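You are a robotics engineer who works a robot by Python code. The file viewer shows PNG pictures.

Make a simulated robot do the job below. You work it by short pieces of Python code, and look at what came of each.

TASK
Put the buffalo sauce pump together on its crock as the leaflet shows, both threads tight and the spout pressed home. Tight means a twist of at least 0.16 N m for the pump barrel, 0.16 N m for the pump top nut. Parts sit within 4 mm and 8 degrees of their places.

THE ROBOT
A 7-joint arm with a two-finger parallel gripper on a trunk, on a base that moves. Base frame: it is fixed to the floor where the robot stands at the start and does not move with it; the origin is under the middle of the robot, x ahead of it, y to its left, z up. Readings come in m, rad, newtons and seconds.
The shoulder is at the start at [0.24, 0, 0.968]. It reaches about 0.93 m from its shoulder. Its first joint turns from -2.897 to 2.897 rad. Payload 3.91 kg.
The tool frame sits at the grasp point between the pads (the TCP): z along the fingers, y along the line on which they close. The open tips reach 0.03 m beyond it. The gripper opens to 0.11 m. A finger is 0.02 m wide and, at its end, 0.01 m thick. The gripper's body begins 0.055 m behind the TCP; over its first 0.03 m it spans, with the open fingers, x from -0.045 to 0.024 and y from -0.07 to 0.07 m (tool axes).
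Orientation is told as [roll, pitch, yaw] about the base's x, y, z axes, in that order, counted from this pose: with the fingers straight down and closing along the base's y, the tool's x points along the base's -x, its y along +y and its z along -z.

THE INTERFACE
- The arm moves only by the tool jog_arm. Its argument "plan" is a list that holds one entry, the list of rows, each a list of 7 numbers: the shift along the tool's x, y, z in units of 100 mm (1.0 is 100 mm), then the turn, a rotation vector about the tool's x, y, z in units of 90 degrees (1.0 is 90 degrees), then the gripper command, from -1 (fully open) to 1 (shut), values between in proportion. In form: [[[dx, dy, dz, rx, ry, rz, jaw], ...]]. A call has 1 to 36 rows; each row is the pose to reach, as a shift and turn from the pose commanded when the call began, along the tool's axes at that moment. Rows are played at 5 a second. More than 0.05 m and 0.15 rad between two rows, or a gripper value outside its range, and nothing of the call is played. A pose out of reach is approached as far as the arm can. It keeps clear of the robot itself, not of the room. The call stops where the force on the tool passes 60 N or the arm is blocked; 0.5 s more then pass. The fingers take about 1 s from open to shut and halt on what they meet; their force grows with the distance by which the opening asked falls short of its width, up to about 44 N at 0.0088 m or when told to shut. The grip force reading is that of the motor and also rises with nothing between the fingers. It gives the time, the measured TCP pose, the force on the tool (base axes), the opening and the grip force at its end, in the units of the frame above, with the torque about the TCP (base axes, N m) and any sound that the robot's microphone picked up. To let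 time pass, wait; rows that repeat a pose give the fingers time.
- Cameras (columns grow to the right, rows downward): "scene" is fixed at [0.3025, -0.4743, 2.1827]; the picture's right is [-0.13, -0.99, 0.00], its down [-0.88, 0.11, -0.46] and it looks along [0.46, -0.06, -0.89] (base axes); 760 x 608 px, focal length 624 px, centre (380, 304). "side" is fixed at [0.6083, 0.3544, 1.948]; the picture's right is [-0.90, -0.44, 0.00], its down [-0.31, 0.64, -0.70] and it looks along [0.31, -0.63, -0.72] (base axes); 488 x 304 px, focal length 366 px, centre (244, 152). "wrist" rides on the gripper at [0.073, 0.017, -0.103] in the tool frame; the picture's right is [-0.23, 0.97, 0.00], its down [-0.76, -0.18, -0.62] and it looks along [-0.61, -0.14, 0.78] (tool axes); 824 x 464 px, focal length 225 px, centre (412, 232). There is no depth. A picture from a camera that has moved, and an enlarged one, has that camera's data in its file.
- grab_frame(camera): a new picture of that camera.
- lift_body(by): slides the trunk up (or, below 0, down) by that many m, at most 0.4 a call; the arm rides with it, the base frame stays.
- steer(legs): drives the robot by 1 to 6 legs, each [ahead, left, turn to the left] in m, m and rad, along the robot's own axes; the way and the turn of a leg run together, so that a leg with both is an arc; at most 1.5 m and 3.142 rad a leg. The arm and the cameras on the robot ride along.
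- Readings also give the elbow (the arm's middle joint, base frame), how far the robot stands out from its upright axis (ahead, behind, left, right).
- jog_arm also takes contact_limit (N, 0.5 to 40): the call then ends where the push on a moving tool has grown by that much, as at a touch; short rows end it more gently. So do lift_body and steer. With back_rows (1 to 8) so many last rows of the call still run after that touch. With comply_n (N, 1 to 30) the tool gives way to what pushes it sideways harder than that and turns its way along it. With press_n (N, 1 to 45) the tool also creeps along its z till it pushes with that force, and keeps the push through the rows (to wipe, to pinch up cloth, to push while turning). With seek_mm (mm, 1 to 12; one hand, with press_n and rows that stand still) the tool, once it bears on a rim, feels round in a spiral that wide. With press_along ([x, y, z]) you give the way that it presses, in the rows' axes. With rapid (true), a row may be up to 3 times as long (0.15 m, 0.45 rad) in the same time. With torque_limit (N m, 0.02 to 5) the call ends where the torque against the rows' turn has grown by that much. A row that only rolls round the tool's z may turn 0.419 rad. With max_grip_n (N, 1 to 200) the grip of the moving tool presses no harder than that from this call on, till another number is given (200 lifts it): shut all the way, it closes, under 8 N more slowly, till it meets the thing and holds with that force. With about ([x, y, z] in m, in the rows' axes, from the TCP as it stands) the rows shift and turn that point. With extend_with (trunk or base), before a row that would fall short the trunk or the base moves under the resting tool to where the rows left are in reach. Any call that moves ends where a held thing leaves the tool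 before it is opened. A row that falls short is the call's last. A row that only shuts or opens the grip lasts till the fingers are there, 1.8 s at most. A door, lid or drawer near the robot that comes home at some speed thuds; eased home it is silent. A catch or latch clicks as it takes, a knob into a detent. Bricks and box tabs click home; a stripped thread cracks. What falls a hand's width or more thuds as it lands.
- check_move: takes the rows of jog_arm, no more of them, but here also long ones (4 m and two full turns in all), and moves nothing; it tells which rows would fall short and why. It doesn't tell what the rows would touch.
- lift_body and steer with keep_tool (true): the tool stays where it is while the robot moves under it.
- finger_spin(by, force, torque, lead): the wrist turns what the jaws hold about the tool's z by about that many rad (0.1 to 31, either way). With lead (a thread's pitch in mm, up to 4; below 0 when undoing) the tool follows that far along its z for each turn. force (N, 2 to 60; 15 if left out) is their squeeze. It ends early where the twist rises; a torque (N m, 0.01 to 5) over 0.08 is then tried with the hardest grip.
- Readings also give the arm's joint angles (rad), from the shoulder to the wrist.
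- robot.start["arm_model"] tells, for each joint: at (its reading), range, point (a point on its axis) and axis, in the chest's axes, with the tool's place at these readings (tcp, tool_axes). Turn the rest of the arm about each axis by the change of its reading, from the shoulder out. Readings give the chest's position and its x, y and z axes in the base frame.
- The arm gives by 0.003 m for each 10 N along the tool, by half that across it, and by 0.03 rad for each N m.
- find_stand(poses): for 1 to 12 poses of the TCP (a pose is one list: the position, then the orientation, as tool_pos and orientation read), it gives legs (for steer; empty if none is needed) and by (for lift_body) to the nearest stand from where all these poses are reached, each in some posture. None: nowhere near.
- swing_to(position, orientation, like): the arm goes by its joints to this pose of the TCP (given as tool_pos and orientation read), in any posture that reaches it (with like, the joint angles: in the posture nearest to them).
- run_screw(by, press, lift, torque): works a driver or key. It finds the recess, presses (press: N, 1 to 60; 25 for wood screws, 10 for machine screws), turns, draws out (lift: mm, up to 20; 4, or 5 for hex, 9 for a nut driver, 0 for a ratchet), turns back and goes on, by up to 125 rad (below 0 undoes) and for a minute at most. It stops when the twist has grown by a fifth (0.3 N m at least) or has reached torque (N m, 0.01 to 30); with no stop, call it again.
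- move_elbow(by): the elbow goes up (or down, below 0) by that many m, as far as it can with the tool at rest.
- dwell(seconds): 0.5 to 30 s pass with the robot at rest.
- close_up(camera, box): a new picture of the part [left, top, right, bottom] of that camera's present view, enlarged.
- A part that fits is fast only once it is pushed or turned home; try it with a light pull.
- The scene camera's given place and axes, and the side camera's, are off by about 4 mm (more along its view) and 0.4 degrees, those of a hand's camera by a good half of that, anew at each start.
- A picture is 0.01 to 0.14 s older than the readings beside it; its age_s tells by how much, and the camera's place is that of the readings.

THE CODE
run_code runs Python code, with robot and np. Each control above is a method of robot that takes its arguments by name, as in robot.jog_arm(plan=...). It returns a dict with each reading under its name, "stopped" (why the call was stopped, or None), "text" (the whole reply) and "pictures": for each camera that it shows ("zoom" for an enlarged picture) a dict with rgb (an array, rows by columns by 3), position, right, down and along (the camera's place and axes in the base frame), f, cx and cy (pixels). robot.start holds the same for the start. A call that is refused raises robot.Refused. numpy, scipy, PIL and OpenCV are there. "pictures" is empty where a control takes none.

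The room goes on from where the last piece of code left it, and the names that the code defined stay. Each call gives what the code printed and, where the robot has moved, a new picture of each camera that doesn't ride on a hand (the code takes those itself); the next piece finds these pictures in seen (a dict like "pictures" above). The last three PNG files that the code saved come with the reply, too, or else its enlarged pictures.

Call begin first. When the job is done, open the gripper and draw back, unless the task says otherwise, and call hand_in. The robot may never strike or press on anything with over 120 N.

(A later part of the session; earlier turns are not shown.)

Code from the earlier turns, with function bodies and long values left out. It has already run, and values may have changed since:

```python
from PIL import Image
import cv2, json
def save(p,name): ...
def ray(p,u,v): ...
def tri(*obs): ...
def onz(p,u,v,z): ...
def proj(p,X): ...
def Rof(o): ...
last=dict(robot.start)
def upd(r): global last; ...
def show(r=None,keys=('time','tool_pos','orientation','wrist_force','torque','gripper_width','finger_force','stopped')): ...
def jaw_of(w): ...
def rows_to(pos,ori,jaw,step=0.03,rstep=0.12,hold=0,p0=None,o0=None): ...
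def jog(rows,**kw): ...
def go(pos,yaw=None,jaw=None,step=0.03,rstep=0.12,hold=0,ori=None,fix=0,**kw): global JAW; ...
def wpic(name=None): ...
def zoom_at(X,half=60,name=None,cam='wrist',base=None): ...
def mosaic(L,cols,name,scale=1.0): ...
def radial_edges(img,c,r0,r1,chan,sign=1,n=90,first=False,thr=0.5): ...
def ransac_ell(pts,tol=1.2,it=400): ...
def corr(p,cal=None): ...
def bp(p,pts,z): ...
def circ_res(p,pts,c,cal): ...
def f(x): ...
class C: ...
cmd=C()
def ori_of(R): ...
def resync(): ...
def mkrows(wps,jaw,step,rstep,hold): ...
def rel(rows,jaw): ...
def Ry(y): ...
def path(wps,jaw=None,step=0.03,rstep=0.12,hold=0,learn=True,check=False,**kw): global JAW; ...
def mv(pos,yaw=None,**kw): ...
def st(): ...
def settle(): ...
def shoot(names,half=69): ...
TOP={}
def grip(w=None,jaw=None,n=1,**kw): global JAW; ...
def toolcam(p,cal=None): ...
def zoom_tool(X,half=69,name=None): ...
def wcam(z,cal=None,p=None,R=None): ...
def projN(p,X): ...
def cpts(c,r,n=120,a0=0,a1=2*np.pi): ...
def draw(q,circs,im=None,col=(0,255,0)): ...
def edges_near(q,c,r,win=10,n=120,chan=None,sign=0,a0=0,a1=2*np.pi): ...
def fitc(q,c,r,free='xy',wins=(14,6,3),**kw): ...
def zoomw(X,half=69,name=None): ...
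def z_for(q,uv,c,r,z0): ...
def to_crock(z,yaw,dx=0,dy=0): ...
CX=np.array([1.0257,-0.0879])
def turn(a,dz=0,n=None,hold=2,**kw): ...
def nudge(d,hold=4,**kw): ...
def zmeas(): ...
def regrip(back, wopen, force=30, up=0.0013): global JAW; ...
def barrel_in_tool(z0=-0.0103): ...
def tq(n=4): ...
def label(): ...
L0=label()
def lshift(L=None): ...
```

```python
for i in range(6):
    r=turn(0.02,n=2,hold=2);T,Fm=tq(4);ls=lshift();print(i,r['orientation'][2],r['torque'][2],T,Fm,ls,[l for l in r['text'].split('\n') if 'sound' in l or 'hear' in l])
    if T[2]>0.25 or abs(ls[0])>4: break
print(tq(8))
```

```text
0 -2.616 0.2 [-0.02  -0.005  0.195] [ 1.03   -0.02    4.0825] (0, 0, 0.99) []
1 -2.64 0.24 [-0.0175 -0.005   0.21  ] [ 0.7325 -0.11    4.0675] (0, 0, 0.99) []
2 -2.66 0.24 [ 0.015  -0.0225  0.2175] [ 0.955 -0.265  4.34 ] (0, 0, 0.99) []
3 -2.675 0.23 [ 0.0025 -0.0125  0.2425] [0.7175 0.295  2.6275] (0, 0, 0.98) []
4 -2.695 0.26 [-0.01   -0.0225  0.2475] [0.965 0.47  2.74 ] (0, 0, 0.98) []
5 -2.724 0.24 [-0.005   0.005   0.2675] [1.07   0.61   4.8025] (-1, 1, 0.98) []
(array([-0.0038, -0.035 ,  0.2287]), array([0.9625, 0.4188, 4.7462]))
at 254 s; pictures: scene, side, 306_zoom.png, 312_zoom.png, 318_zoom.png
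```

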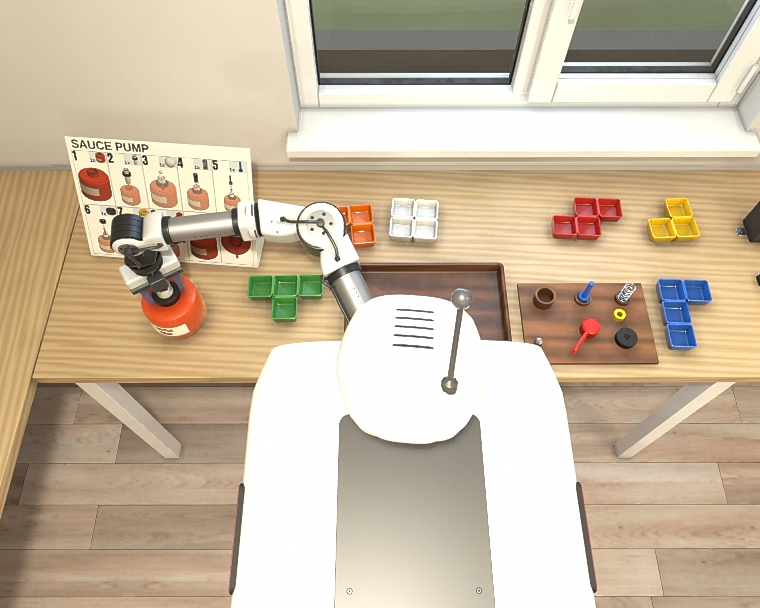

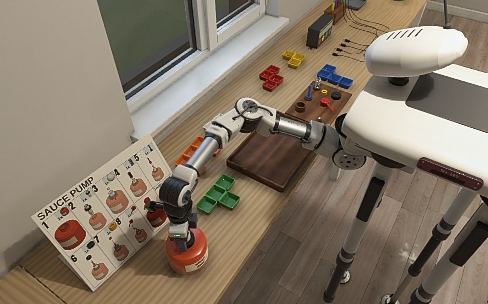

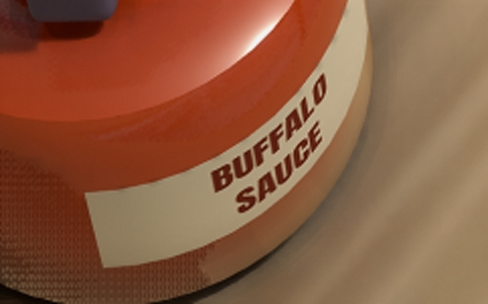

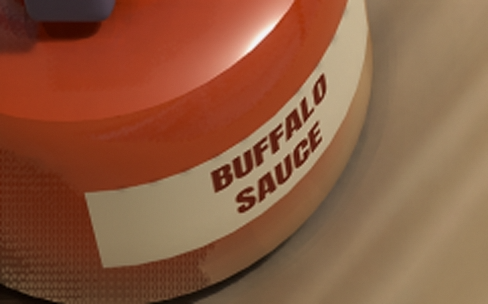

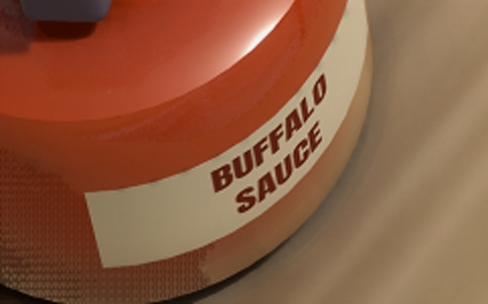

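```python
grip(0.08,n=3);settle();st();resync()
mv([1.0265,-0.088,1.035],-2.72,step=0.01,hold=1)
BT=[];vis=[]
bk=dict(wins=(25,8,3),sign=-1,chan=lambda I:I.min(2))
for yw in (-3.2,-1.7,-0.125):
    mv([1.0265,-0.088,1.035],yw,hold=3);st()
    q=zoomw([1.0265,-0.088,1.0],95)
    x,E,n=fitc(q,[1.0265,-0.088,1.0085],0.0179,'xyz',**bk);print(x,n);BT.append(x)
    vis.append(draw(q,[(x,x[3])]))
mosaic(vis,2,'a.png')
zoom_at(np.r_[CX,0.96],45,'b.png',cam='side');
```

```text
t 256.0 pos [1.0268, -0.0876, 0.999] ori [0.0, 0.003, -2.726] cmd [ 1.0269 -0.0879  1.01  ] F [0.3, -0.6, -0.8] T [-0.01, 0.01, -0.01] w 0.08 g 0.1 [('mean force', [0.11, 0.16, 0.28])]
t 258.6 pos [1.0257, -0.0882, 1.0329] ori [0.003, -0.001, 3.084] cmd [ 1.0262 -0.0881  1.0343] F [0.4, 0.4, -0.6] T [0.01, -0.01, -0.03] w 0.08 g 0.1 [('mean force', [0.03, -0.05, -0.29])]
[ 1.0265 -0.0874  1.0074  0.0179] 117
t 261.9 pos [1.0267, -0.0883, 1.0348] ori [0.005, -0.001, -1.701] cmd [ 1.0265 -0.0881  1.0349] F [-0.8, 0.7, -0.4] T [0.0, 0.0, 0.01] w 0.08 g 0.1 [('mean force', [0.35, 0.16, 0.22])]
[ 1.0266 -0.088   1.0065  0.0179] 96
t 265.4 pos [1.0266, -0.0875, 1.0341] ori [-0.001, -0.003, -0.121] cmd [ 1.0265 -0.0879  1.0348] F [0.2, 1.1, -0.3] T [-0.01, -0.01, 0.01] w 0.08 g 0.1 [('mean force', [0.1, 0.15, -0.01])]
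[ 1.0274 -0.0885  1.0067  0.0179] 118
at 265 s; pictures: scene, side, a.png, b.png
```

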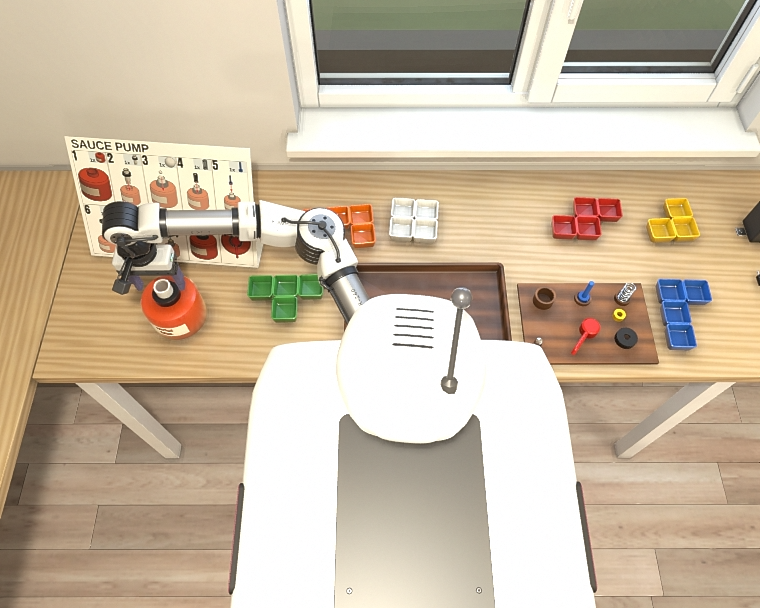

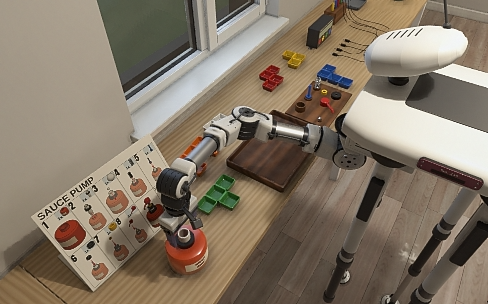

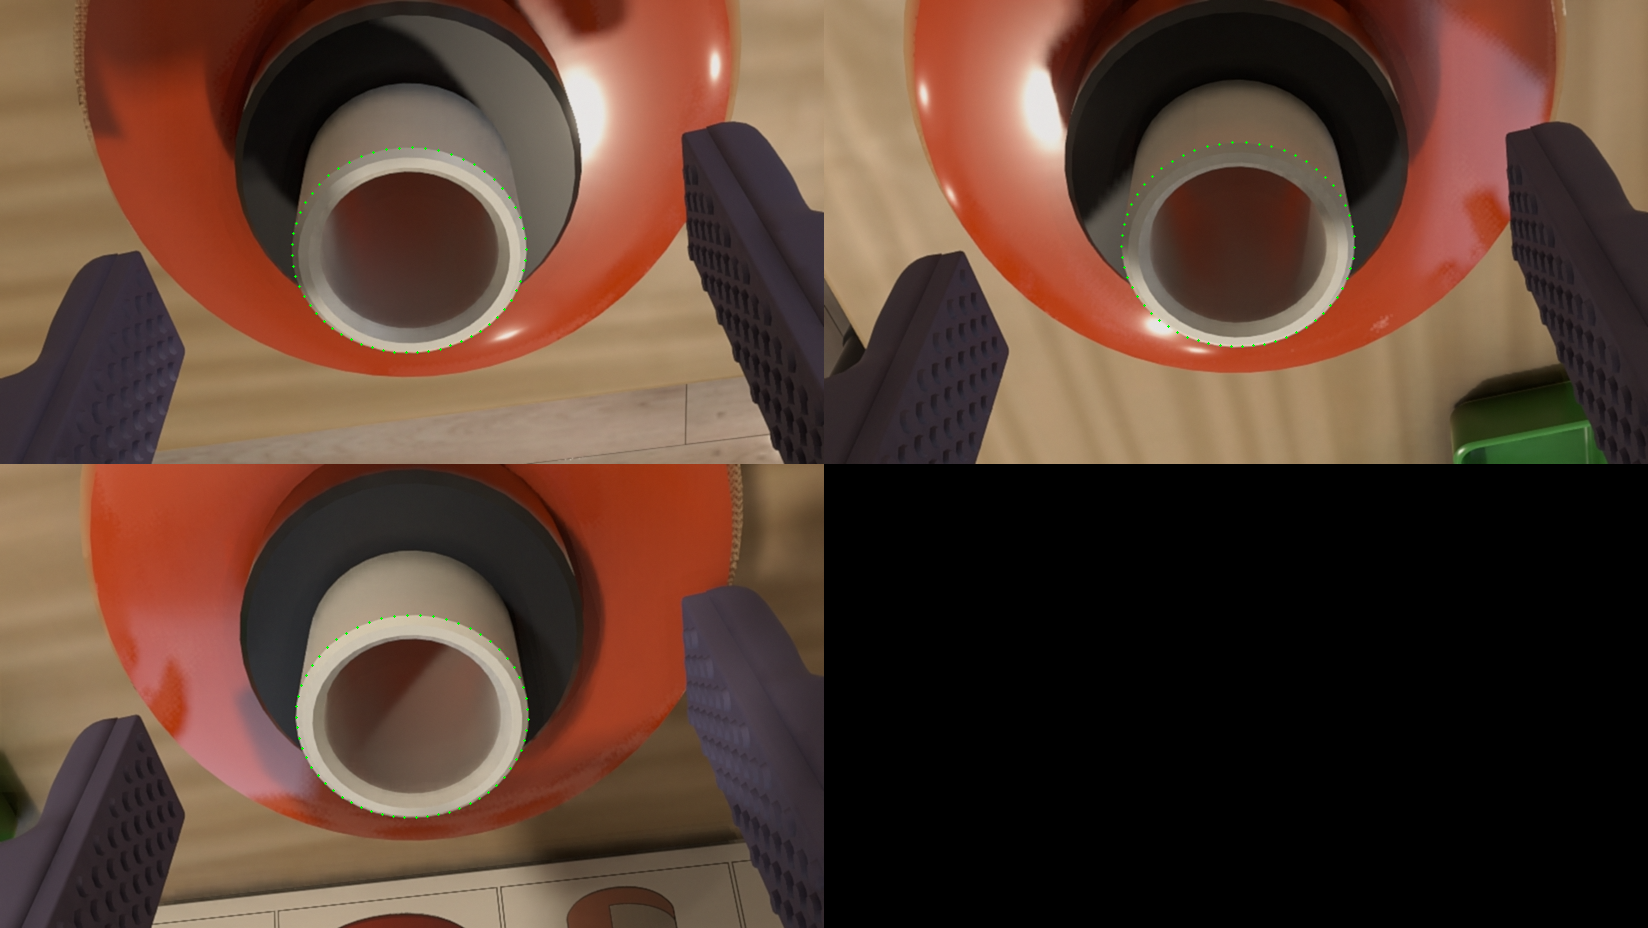

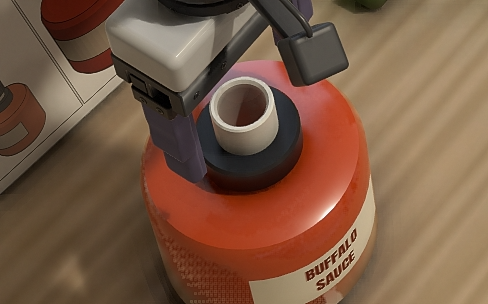

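```python
BM=np.array([1.0268,-0.088,1.007])
def to_parts(xy,yaw,z=1.10,zend=None):
    y0=ori_of(cmd.R)[2]
    if y0>1.5:y0-=2*np.pi
    return path([([1.10,-0.35,z],y0+(yaw-y0)*0.3),([1.10,-0.7,z],y0+(yaw-y0)*0.7),([xy[0],xy[1],zend or z],yaw)],step=0.035,check=True,hold=1)
mv([1.0265,-0.088,1.10],-0.125)
r=to_parts(TOP['ball'],-2.0);st();print(r['joint angles'])
BL=[]
for yw in (-1.695,-3.0):
    r=mv([0.848,-0.9063,0.94],yw,jaw=jaw_of(0.04),hold=3,check=True,step=0.02);st();print(r['joint angles'],r['elbow'])
    BL.append(zoomw(TOP['ball'],50))
mosaic(BL,2,'a.png')
```

```text
every row is in reach
t 272.8 pos [0.8461, -0.9078, 1.1002] ori [0.0, 0.004, -2.0] cmd [ 0.8476 -0.9066  1.1   ] F [0.0, -0.3, 0.5] T [-0.04, 0.02, 0.02] w 0.08 g 0.0 []
[2.047, 1.861, -1.152, 1.991, -1.119, 1.812, -1.199]
every row is in reach
t 275.2 pos [0.8475, -0.9075, 0.9394] ori [-0.004, 0.002, -1.696] cmd [ 0.8479 -0.9065  0.9399] F [0.0, 0.2, 0.8] T [-0.01, 0.03, 0.01] w 0.04 g 0.1 [('mean force', [-0.01, -0.39, -0.05])]
[2.042, 1.503, -1.384, 2.171, -1.52, 1.766, -1.442] [0.4975, -0.8741, 1.074]
every row is in reach
t 278.1 pos [0.846, -0.9066, 0.9394] ori [-0.001, -0.001, -3.002] cmd [ 0.8477 -0.9063  0.9399] F [0.1, -0.8, -0.1] T [0.05, -0.01, -0.02] w 0.04 g 0.1 [('mean force', [-0.28, -0.14, 0.35])]
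[2.046, 1.506, -1.377, 2.175, -1.511, 1.768, -0.129] [0.4938, -0.8738, 1.0733]
at 278 s; pictures: scene, side, a.png
```

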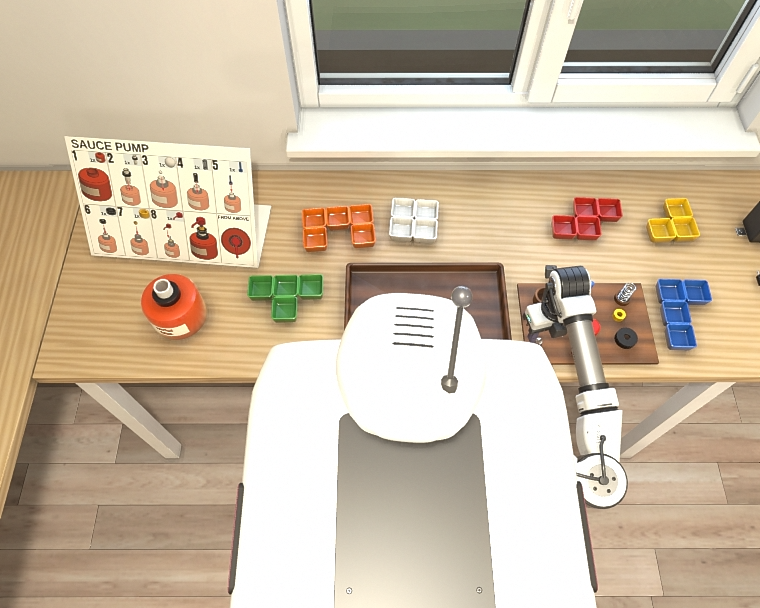

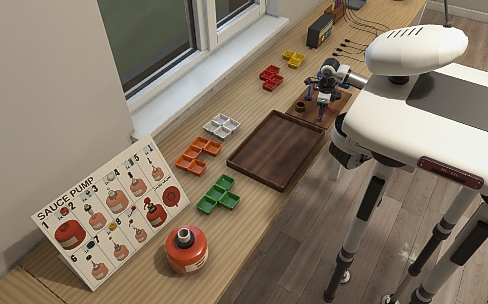

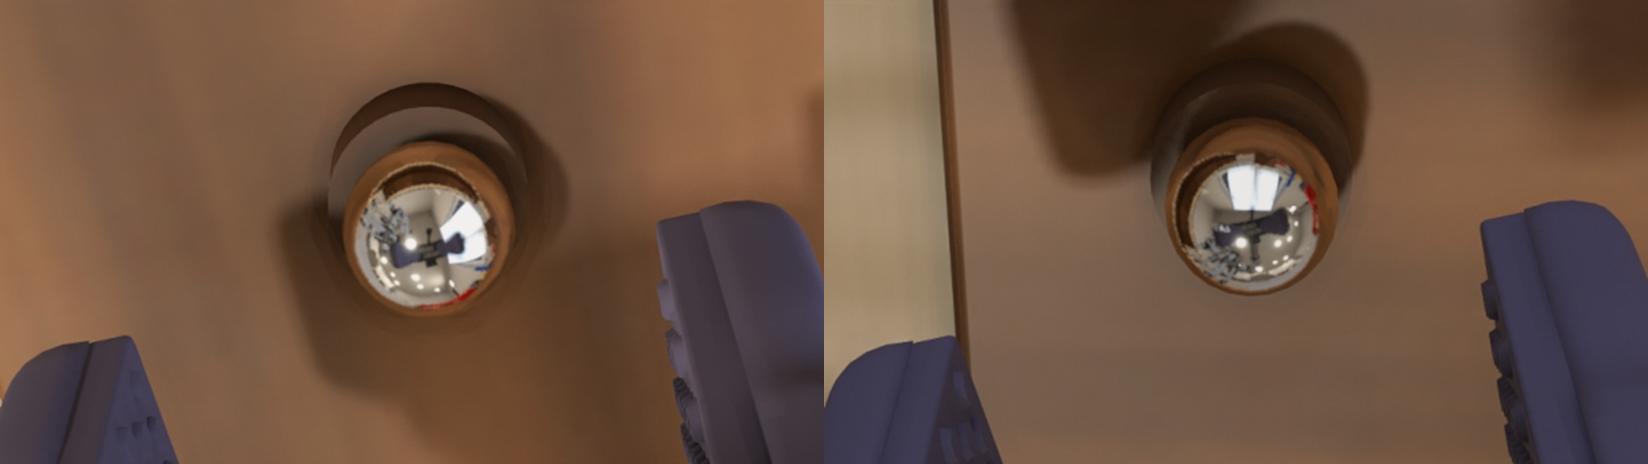

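```python
c,e=tri((BL[0],430,230),(BL[1],1252-824,206));print(c,e)
print('radius',86/BL[0]['f']*((c-BL[0]['position'])@BL[0]['along']))
q=BL[0]
# ring: top rim passes (428,106) at the near side, (328,205) and (527,195) at the sides; foot at (428,82)
for z in (0.873,0.875,0.877,0.879):
    print(z,np.linalg.norm(bp(q,np.array([[428,106],[328,205],[527,195]],float),z)[:,:2]-c[:2],axis=1))
print(z_for(q,(428,82),c,0.009,0.87))
```

```text
[ 0.8491 -0.9078  0.8795] [0.0, 0.0]
radius 0.008180708052275465
0.873 [0.0095 0.0099 0.0096]
0.875 [0.0103 0.0099 0.0095]
0.877 [0.0111 0.0099 0.0096]
0.879 [0.0119 0.0099 0.0097]
0.8654984146477098
at 278 s; pictures: none, as the robot has not moved
```

```python
ball=c.copy()
mv([*ball[:2],0.93],-2.2,jaw=jaw_of(0.03),hold=1)
r=mv([*ball[:2],0.9055],-2.2,step=0.005,contact_limit=3,hold=3);st()
q=zoom_tool([0,0,0.026],50);t=toolcam(q)
im=t['rgb'].copy();u=proj(t,[0,0,0.026]);rr=0.008*t['f']/((np.array([0,0,0.026])-t['position'])@t['along'])
cv2.circle(im,tuple(np.int32(u)),int(rr),(0,255,0),1);mosaic([im],1,'a.png')
```

```text
t 281.7 pos [0.8484, -0.9082, 0.9064] ori [-0.004, -0.003, -2.202] cmd [ 0.8489 -0.9079  0.9056] F [-0.7, 0.6, -0.1] T [0.05, -0.02, 0.01] w 0.0303 g 0.1 [('mean force', [-0.42, 0.08, -0.12])]
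at 282 s; pictures: scene, side, a.png
```

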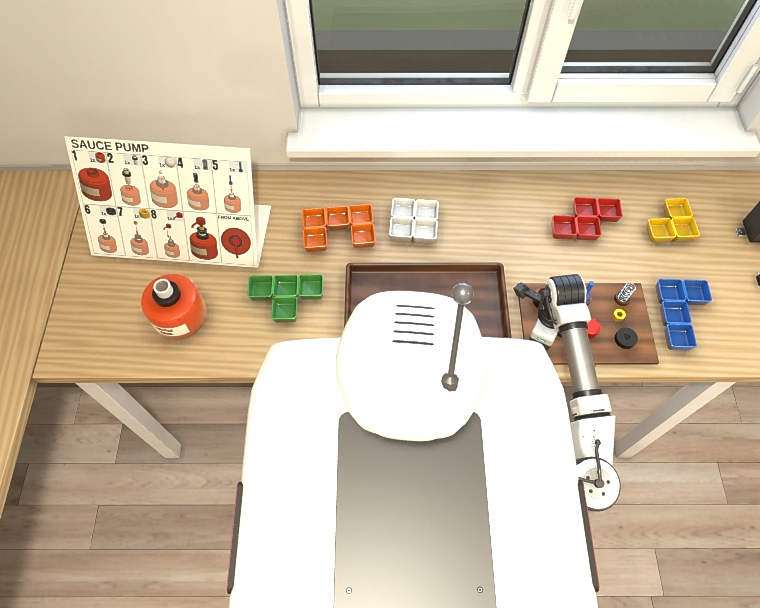

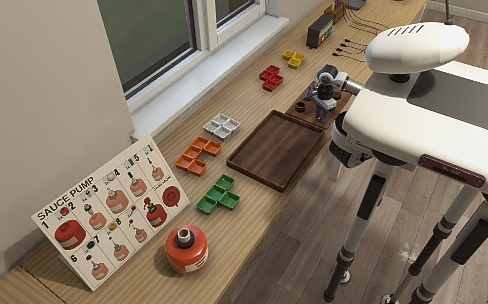

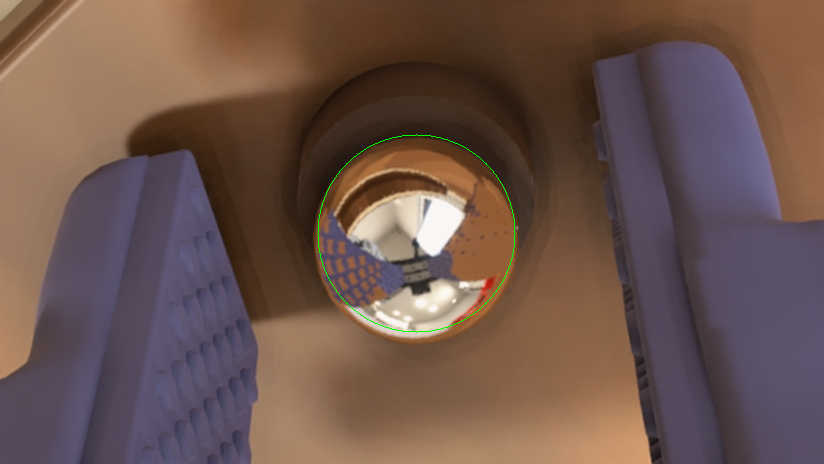

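```python
grip(0.021,n=2)
r=grip(jaw=1,n=4,max_grip_n=14);st()
r=mv([*ball[:2],0.925],-2.2,step=0.004,hold=3);st()
q=zoom_tool([0,0,0.026],50);t=toolcam(q)
im=t['rgb'].copy();cv2.circle(im,tuple(np.int32(u)),int(rr),(0,255,0),1);mosaic([im],1,'a.png')
```

```text
t 284.3 pos [0.8484, -0.9071, 0.906] ori [-0.002, -0.001, -2.199] cmd [ 0.8489 -0.9079  0.9056] F [-0.2, 0.4, -0.3] T [0.0, 0.01, 0.05] w 0.0181 g 12.3 [('mean force', [0.02, -0.07, -0.06])]
t 286.0 pos [0.848, -0.9074, 0.9251] ori [-0.004, -0.002, -2.203] cmd [ 0.8489 -0.9078  0.925 ] F [0.1, -0.5, -0.8] T [0.01, 0.0, -0.02] w 0.0149 g 12.4 [('mean force', [0.15, -0.34, -0.04])]
at 286 s; pictures: scene, side, a.png
```

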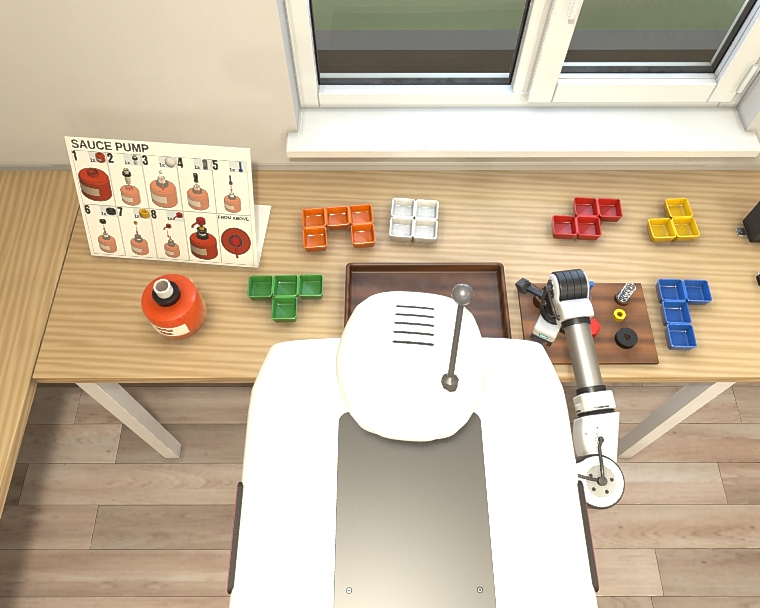

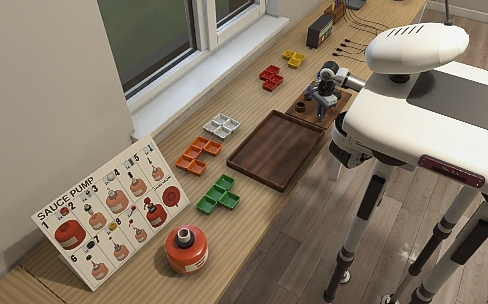

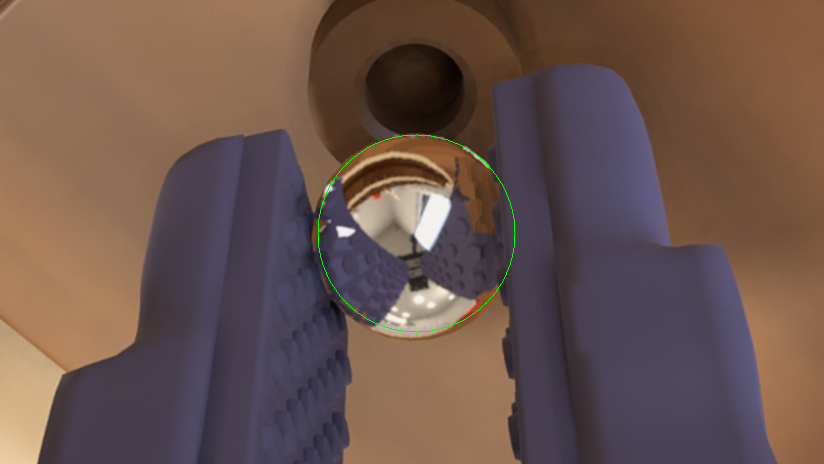

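```python
upd(robot.dwell(seconds=3));st()
q2=zoom_tool([0,0,0.026],50)
def tshift(a,b,box):
    l,t_,r_,b_=box;A=cv2.cvtColor(a['rgb'],cv2.COLOR_RGB2GRAY);Bm=cv2.cvtColor(b['rgb'],cv2.COLOR_RGB2GRAY)
    m=cv2.matchTemplate(Bm,A[t_:b_,l:r_],cv2.TM_CCOEFF_NORMED);_,mx,_,loc=cv2.minMaxLoc(m);return loc[0]-l,loc[1]-t_,mx
sh=tshift(q,q2,(340,170,490,320));print(sh)
if abs(sh[0])+abs(sh[1])<3:
    mv([0.88,-0.88,1.09],-2.0,step=0.015)
    r=to_crock(1.09,-0.125);st()
    r=mv([*BM[:2],1.052],-0.125,step=0.01,hold=3);st()
    q=zoomw([*BM[:2],1.012],69)
    x,E,n=fitc(q,BM,0.0179,'xy',**bk);print(x,n)
    mosaic([draw(q,[(x,x[3])])],1,'a.png')
```

```text
t 289.0 pos [0.8479, -0.9074, 0.925] ori [-0.004, -0.002, -2.203] cmd [ 0.8489 -0.9078  0.925 ] F [0.7, 0.2, -0.8] T [-0.01, -0.01, 0.01] w 0.0149 g 11.4 [('mean force', [0.15, 0.15, -0.08])]
(0, 0, 0.9996805191040039)
every row is in reach
t 299.0 pos [1.0244, -0.0874, 1.0881] ori [0.0, -0.002, -0.121] cmd [ 1.0259 -0.0876  1.0897] F [0.0, 0.0, 0.0] T [0.03, -0.03, 0.0] w 0.0149 g 12.4 [('mean force', [0.04, 0.56, -0.13])]
t 300.5 pos [1.025, -0.0883, 1.052] ori [0.0, -0.002, -0.121] cmd [ 1.0265 -0.088   1.052 ] F [-0.1, 0.5, -1.0] T [0.0, -0.01, 0.02] w 0.0149 g 12.6 [('mean force', [0.12, 0.19, -0.44])]
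[ 1.0282 -0.0885  1.007   0.0179] 74
at 301 s; pictures: scene, side, a.png
```

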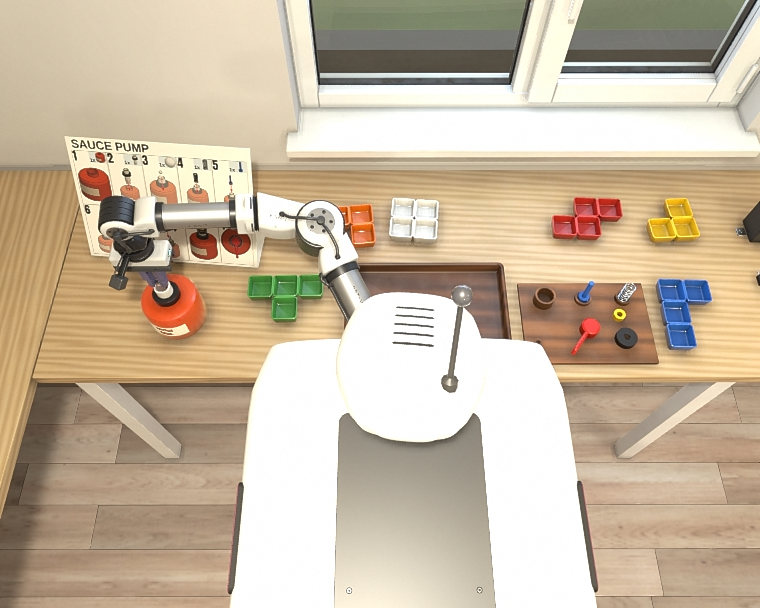

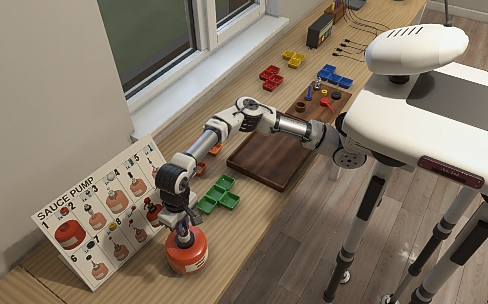

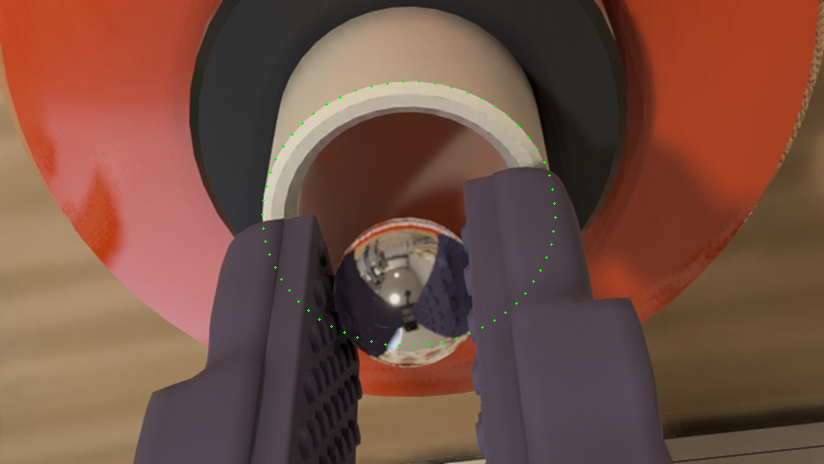

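```python
r=mv([1.0276,-0.0883,1.0385],-0.125,step=0.003,contact_limit=3,hold=3);st()
zoomw([*BM[:2],1.012],69,'a.png')
r=grip(0.022,n=5);print(r['text'])
upd(robot.dwell(seconds=1.5));print(last['text'][-200:])
mv([1.0276,-0.0883,1.06],-0.125,step=0.01,jaw=jaw_of(0.03))
def look_in(name,z=1.06,yaw=-0.125,half=50):
    R=Ry(yaw);cam=toolcam({})['position']
    p=np.r_[BM[:2],z]-R@np.r_[cam[:2],0]
    mv(p,yaw,hold=3,step=0.02);st()
    return zoomw([*BM[:2],0.96],half,name)
q=look_in('b.png')
```

```text
t 302.3 pos [1.0255, -0.0878, 1.0379] ori [0.0, -0.002, -0.121] cmd [ 1.0272 -0.0882  1.0384] F [-0.7, 0.2, 1.5] T [0.02, 0.01, -0.02] w 0.0149 g 11.7 [('mean force', [0.04, 0.15, 1.2])]
time: 304.3
tool_pos: [1.0254, -0.0878, 1.0379]
orientation: [0.0, -0.002, -0.121]
wrist_force: [0.6, 1.4, 3.2]
mean force: [0.36, 0.46, 2.22]
torque: [0.0, -0.01, 0.01]
gripper_width: 0.0215
finger_force: 0.1
joint angles: [-0.347, 1.873, -1.545, 1.332, -1.283, 1.665, -1.445]
elbow: [0.9921, -0.4454, 1.1991]
joints allow a turn about the tool's z of: [4.538, -1.571]
trunk travel left (down, up): [-0.607, 0.075]
robot x, y, heading: [0.4278, -0.5287, -0.124]
stands out: [0.624, 0.34, 0.565, 0.34]
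chest position: [0.5671, -0.5443, 1.0913]
chest axes: [[0.9926, -0.1214, 0.0001], [0.1214, 0.9926, 0.0001], [-0.0001, -0.0001, 1.0]]
heard: thud
g: [0.4278, -0.5287, -0.124]
stands out: [0.624, 0.34, 0.565, 0.34]
chest position: [0.5671, -0.5443, 1.0913]
chest axes: [[0.9926, -0.1214, 0.0001], [0.1214, 0.9926, 0.0001], [-0.0001, -0.0001, 1.0]]
t 308.3 pos [1.0968, -0.1111, 1.0595] ori [0.0, -0.002, -0.121] cmd [ 1.0982 -0.1129  1.0599] F [-0.6, 0.4, -0.5] T [-0.01, 0.0, 0.03] w 0.0297 g 0.1 [('mean force', [0.38, 0.26, 0.03])]
at 308 s; pictures: scene, side, a.png, b.png
```

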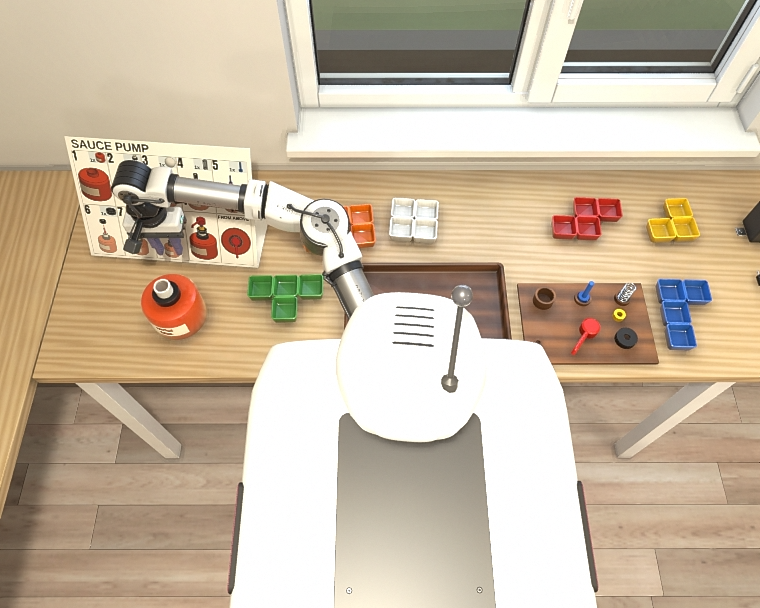

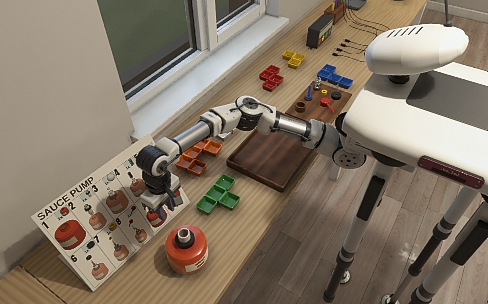

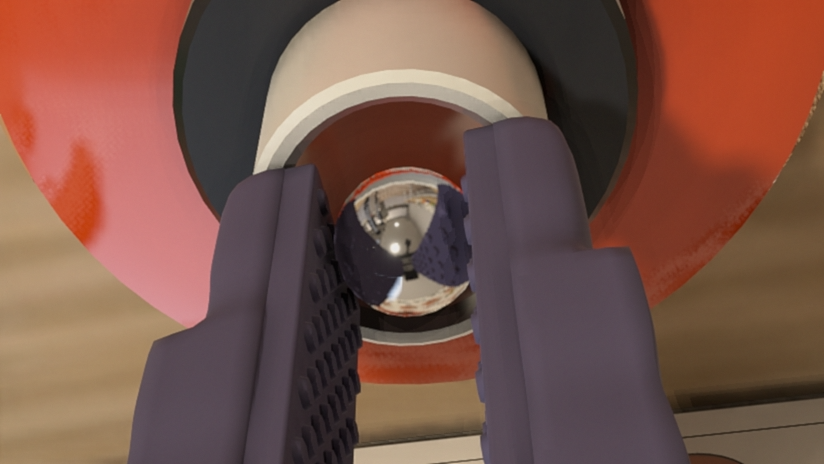

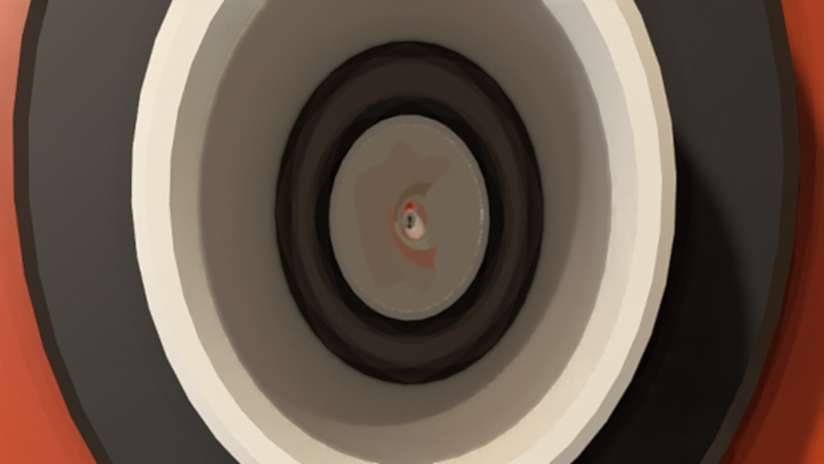

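```python
mv([1.098,-0.113,1.10],-0.125,jaw=jaw_of(0.045))
r=to_parts(TOP['spring'],-1.695,zend=1.06);st();print(r['joint angles'])
SP=[]
for yw in (-1.695,-3.25):
    r=mv([0.936,-1.137,0.975],yw,hold=3,check=True,step=0.02);st();print(r['joint angles'],r['elbow'])
    SP.append(zoomw([0.936,-1.137,0.905],69))
mosaic(SP,2,'a.png')
```

```text
every row is in reach
t 316.1 pos [0.9348, -1.1373, 1.061] ori [-0.001, 0.003, -1.695] cmd [ 0.9356 -1.1366  1.0602] F [-0.4, -0.2, -0.4] T [-0.04, 0.0, -0.01] w 0.0446 g 0.0 []
[1.543, 1.798, -1.433, 1.019, -1.443, 1.808, -2.059]
every row is in reach
t 317.7 pos [0.9355, -1.1376, 0.9767] ori [-0.001, 0.001, -1.695] cmd [ 0.9359 -1.1371  0.9753] F [-0.4, -0.4, -0.1] T [0.02, -0.03, -0.04] w 0.0446 g 0.0 [('mean force', [0.13, -0.04, -0.29])]
[1.581, 1.684, -1.494, 1.119, -1.501, 1.693, -2.021] [0.6521, -0.9136, 1.1354]
every row is in reach
t 321.0 pos [0.9349, -1.1363, 0.9738] ori [-0.003, -0.003, 3.031] cmd [ 0.9358 -1.1369  0.9748] F [0.6, 0.6, -0.2] T [0.02, -0.04, -0.02] w 0.0446 g 0.1 [('mean force', [0.38, 0.05, -0.27])]
[1.588, 1.707, -1.532, 1.131, -1.463, 1.665, -0.459] [0.6523, -0.9131, 1.1439]
at 321 s; pictures: scene, side, a.png
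```

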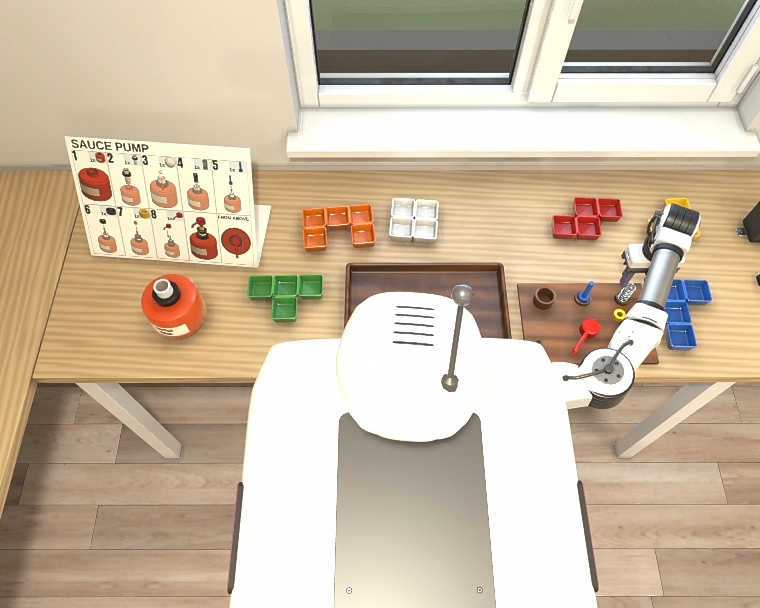

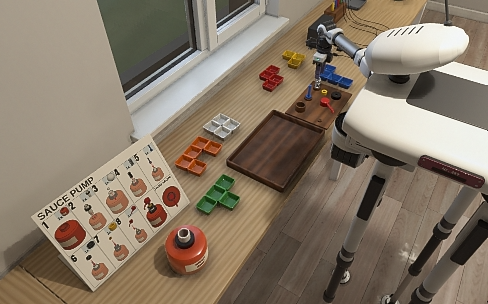

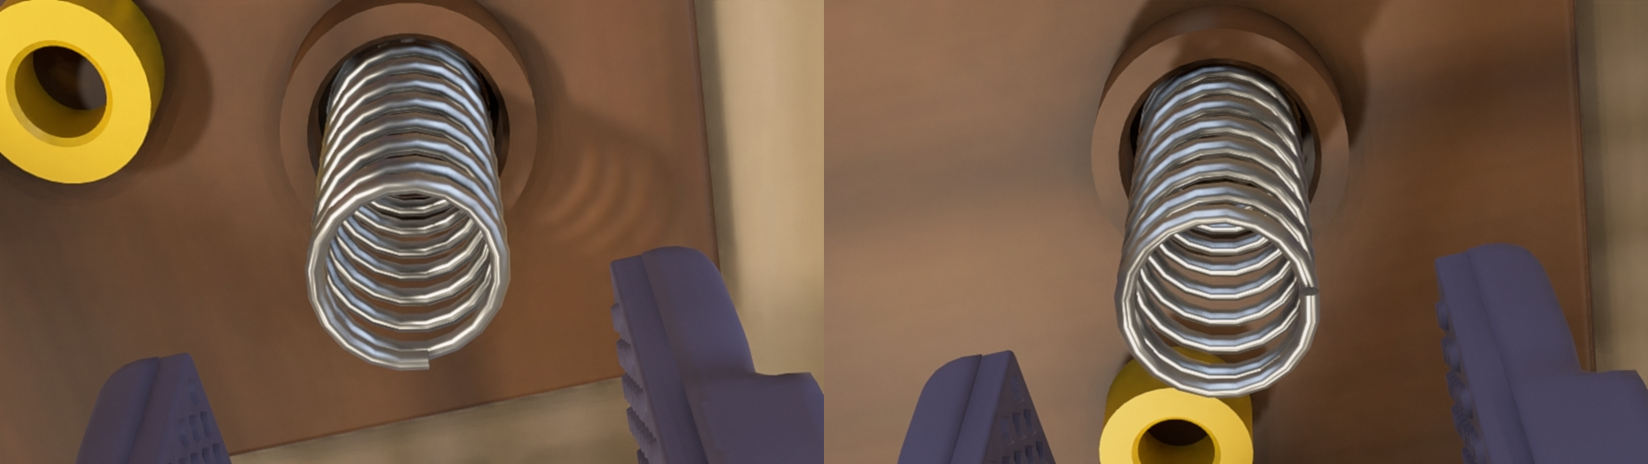

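```python
def axis_from(views,z):
    A=[];b=[]
    for q,uv1,uv2 in views:
        o,d1=ray(q,*uv1);_,d2=ray(q,*uv2);n=np.cross(d1,d2);n/=np.linalg.norm(n)
        A.append(n[:2]);b.append(n@o-n[2]*z)
    return np.linalg.lstsq(np.array(A),np.array(b),rcond=None)[0]
vs=[(SP[0],(408.5,270),(408.5,130)),(SP[1],(394,298),(395,160))]
print(axis_from(vs,0.92),axis_from(vs,0.88))
c,e=tri((SP[0],408.5,277),(SP[1],394,306));print(c,e,'r',101.5/SP[0]['f']*((c-SP[0]['position'])@SP[0]['along']))
sp=np.r_[axis_from(vs,0.915),c[2]]
mv([*sp[:2],0.975],-2.4,jaw=jaw_of(0.04),hold=1)
r=mv([*sp[:2],sp[2]+0.03-0.014],-2.4,step=0.005,contact_limit=3,hold=3);st()
q=zoom_tool([0,0,0.035],69);t=toolcam(q)
mosaic([draw(t,[([0,0,0.016],0.0125),([0,0,0.06],0.0125)])],1,'a.png')
```

```text
[ 0.9362 -1.1344] [ 0.9364 -1.1344]
[ 0.9361 -1.1341  0.9249] [0.0003, 0.0003] r 0.01260616014307877
t 325.1 pos [0.9362, -1.1353, 0.9423] ori [0.0, -0.003, -2.407] cmd [ 0.9362 -1.1346  0.9411] F [-0.8, -0.1, -0.3] T [0.01, 0.01, -0.01] w 0.0399 g 0.0 [('mean force', [-0.41, 0.37, 0.08])]
at 325 s; pictures: scene, side, a.png
```

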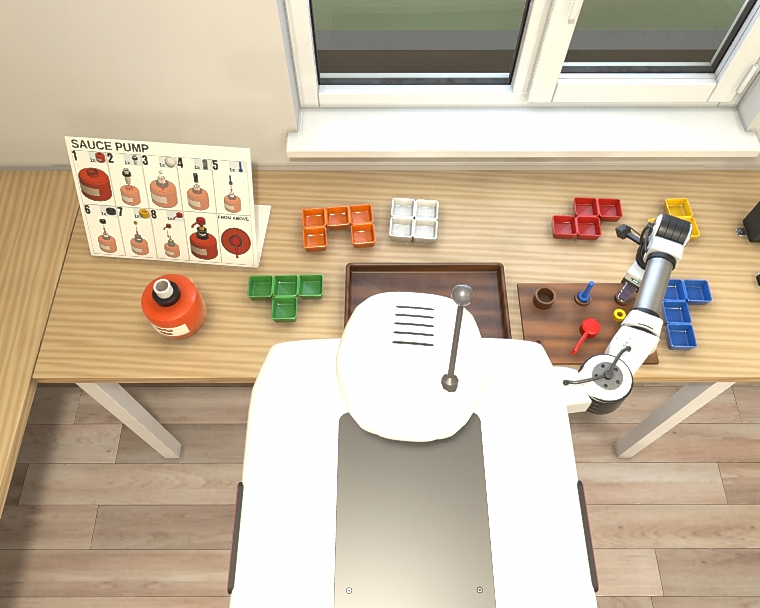

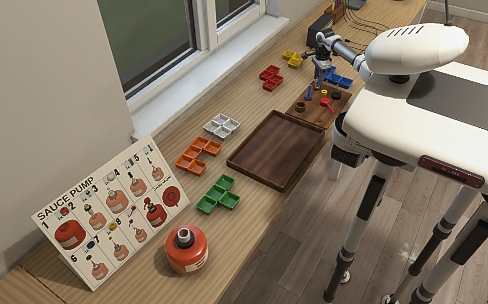

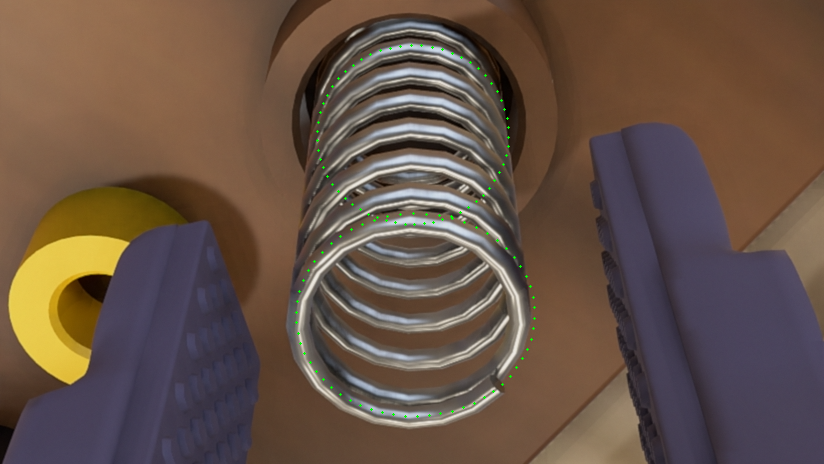

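```python
p=cmd.p+cmd.R@np.array([-0.0005,-0.0006,0])
mv(p,-2.4,hold=2,learn=False,jaw=jaw_of(0.031))
r=grip(jaw=1,n=4,max_grip_n=10);st()
r=mv([*p[:2],0.965],-2.4,step=0.004,hold=2,contact_limit=4);st()
r=mv([*p[:2],1.02],-2.4,step=0.015,hold=3);st()
q=zoom_tool([0,0,0.04],69);t=toolcam(q)
mosaic([draw(t,[([0,0,0.016],0.0125),([0,0,0.07],0.0125)])],1,'a.png')
zoom_at(cmd.p+[0,0,-0.04],40,'b.png',cam='side');
```

```text
t 327.7 pos [0.9359, -1.1355, 0.9423] ori [0.0, -0.005, -2.396] cmd [ 0.9355 -1.1344  0.9411] F [0.4, 0.7, -0.3] T [0.01, 0.03, 0.04] w 0.0237 g 7.5 [('mean force', [0.25, 0.05, 0.15])]
t 329.5 pos [0.9336, -1.1359, 0.9643] ori [0.0, -0.005, -2.396] cmd [ 0.9352 -1.1347  0.9649] F [-0.4, 1.2, -0.1] T [-0.01, 0.02, 0.0] w 0.0237 g 7.2 [('mean force', [0.18, 0.37, -0.13])]
t 331.0 pos [0.9349, -1.1355, 1.0193] ori [0.0, -0.005, -2.396] cmd [ 0.9354 -1.1346  1.0199] F [-0.4, -0.4, -0.6] T [0.01, 0.01, -0.01] w 0.0237 g 7.0 [('mean force', [-0.04, 0.19, -0.1])]
at 331 s; pictures: scene, side, a.png, b.png
```

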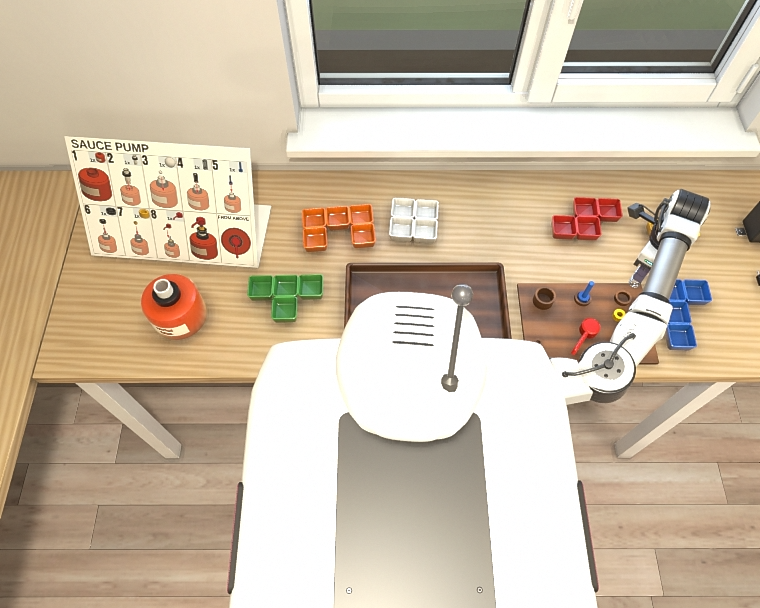

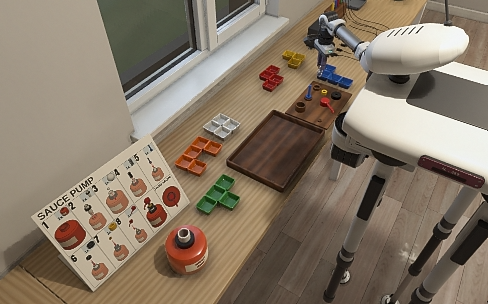

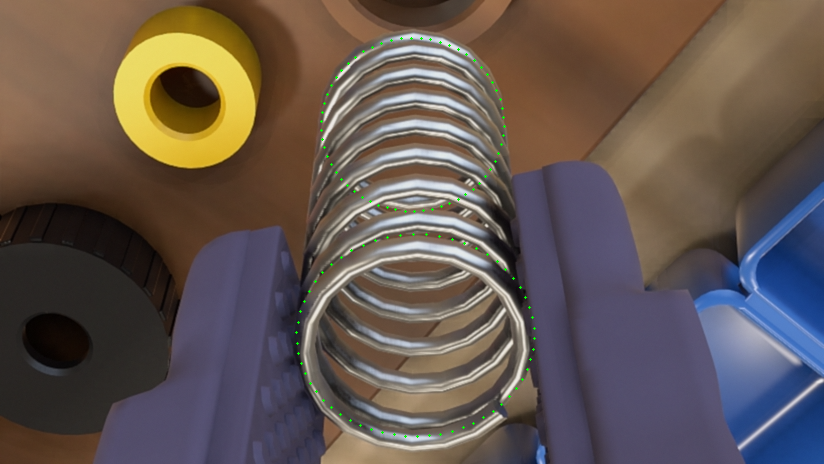

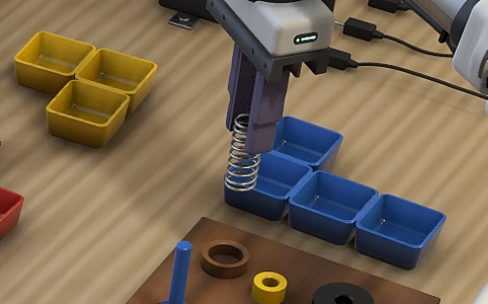

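```python
mv([0.95,-1.10,1.11],-2.2,step=0.02)
r=to_crock(1.12,-0.125);st()
r=mv([*BM[:2],1.088],-0.125,step=0.01,hold=3);st()
q=zoomw([*BM[:2],1.025],69)
x,E,n=fitc(q,BM,0.0179,'xy',**bk);print(x,n,cmd.R.T@(x[:3]-cmd.p))
mosaic([draw(q,[(x,x[3]),(cmd.p-[0,0,0.072],0.0125)])],1,'a.png')
s1=zoom_at(np.r_[BM[:2],1.025],28,cam='side');s2=zoom_at(np.r_[BM[:2],1.025],40,cam='scene')
mosaic([s2,cv2.resize(s1['rgb'],None,fx=2,fy=2)],2,'b.png')
```

```text
every row is in reach
t 340.8 pos [1.0279, -0.0869, 1.1202] ori [0.003, 0.0, -0.128] cmd [ 1.0265 -0.0875  1.12  ] F [0.9, 0.1, -0.4] T [-0.01, 0.01, -0.02] w 0.0237 g 7.7 [('mean force', [0.06, 0.86, 0.18])]
t 342.2 pos [1.0263, -0.0866, 1.0886] ori [0.004, 0.0, -0.128] cmd [ 1.0267 -0.0878  1.0881] F [1.1, -1.2, -0.3] T [-0.03, -0.01, -0.01] w 0.0237 g 7.1 [('mean force', [-0.01, -0.06, -0.13])]
[ 1.0256 -0.0878  1.007   0.0179] 96 [ 0.0011 -0.0002  0.0811]
at 342 s; pictures: scene, side, a.png, b.png
```

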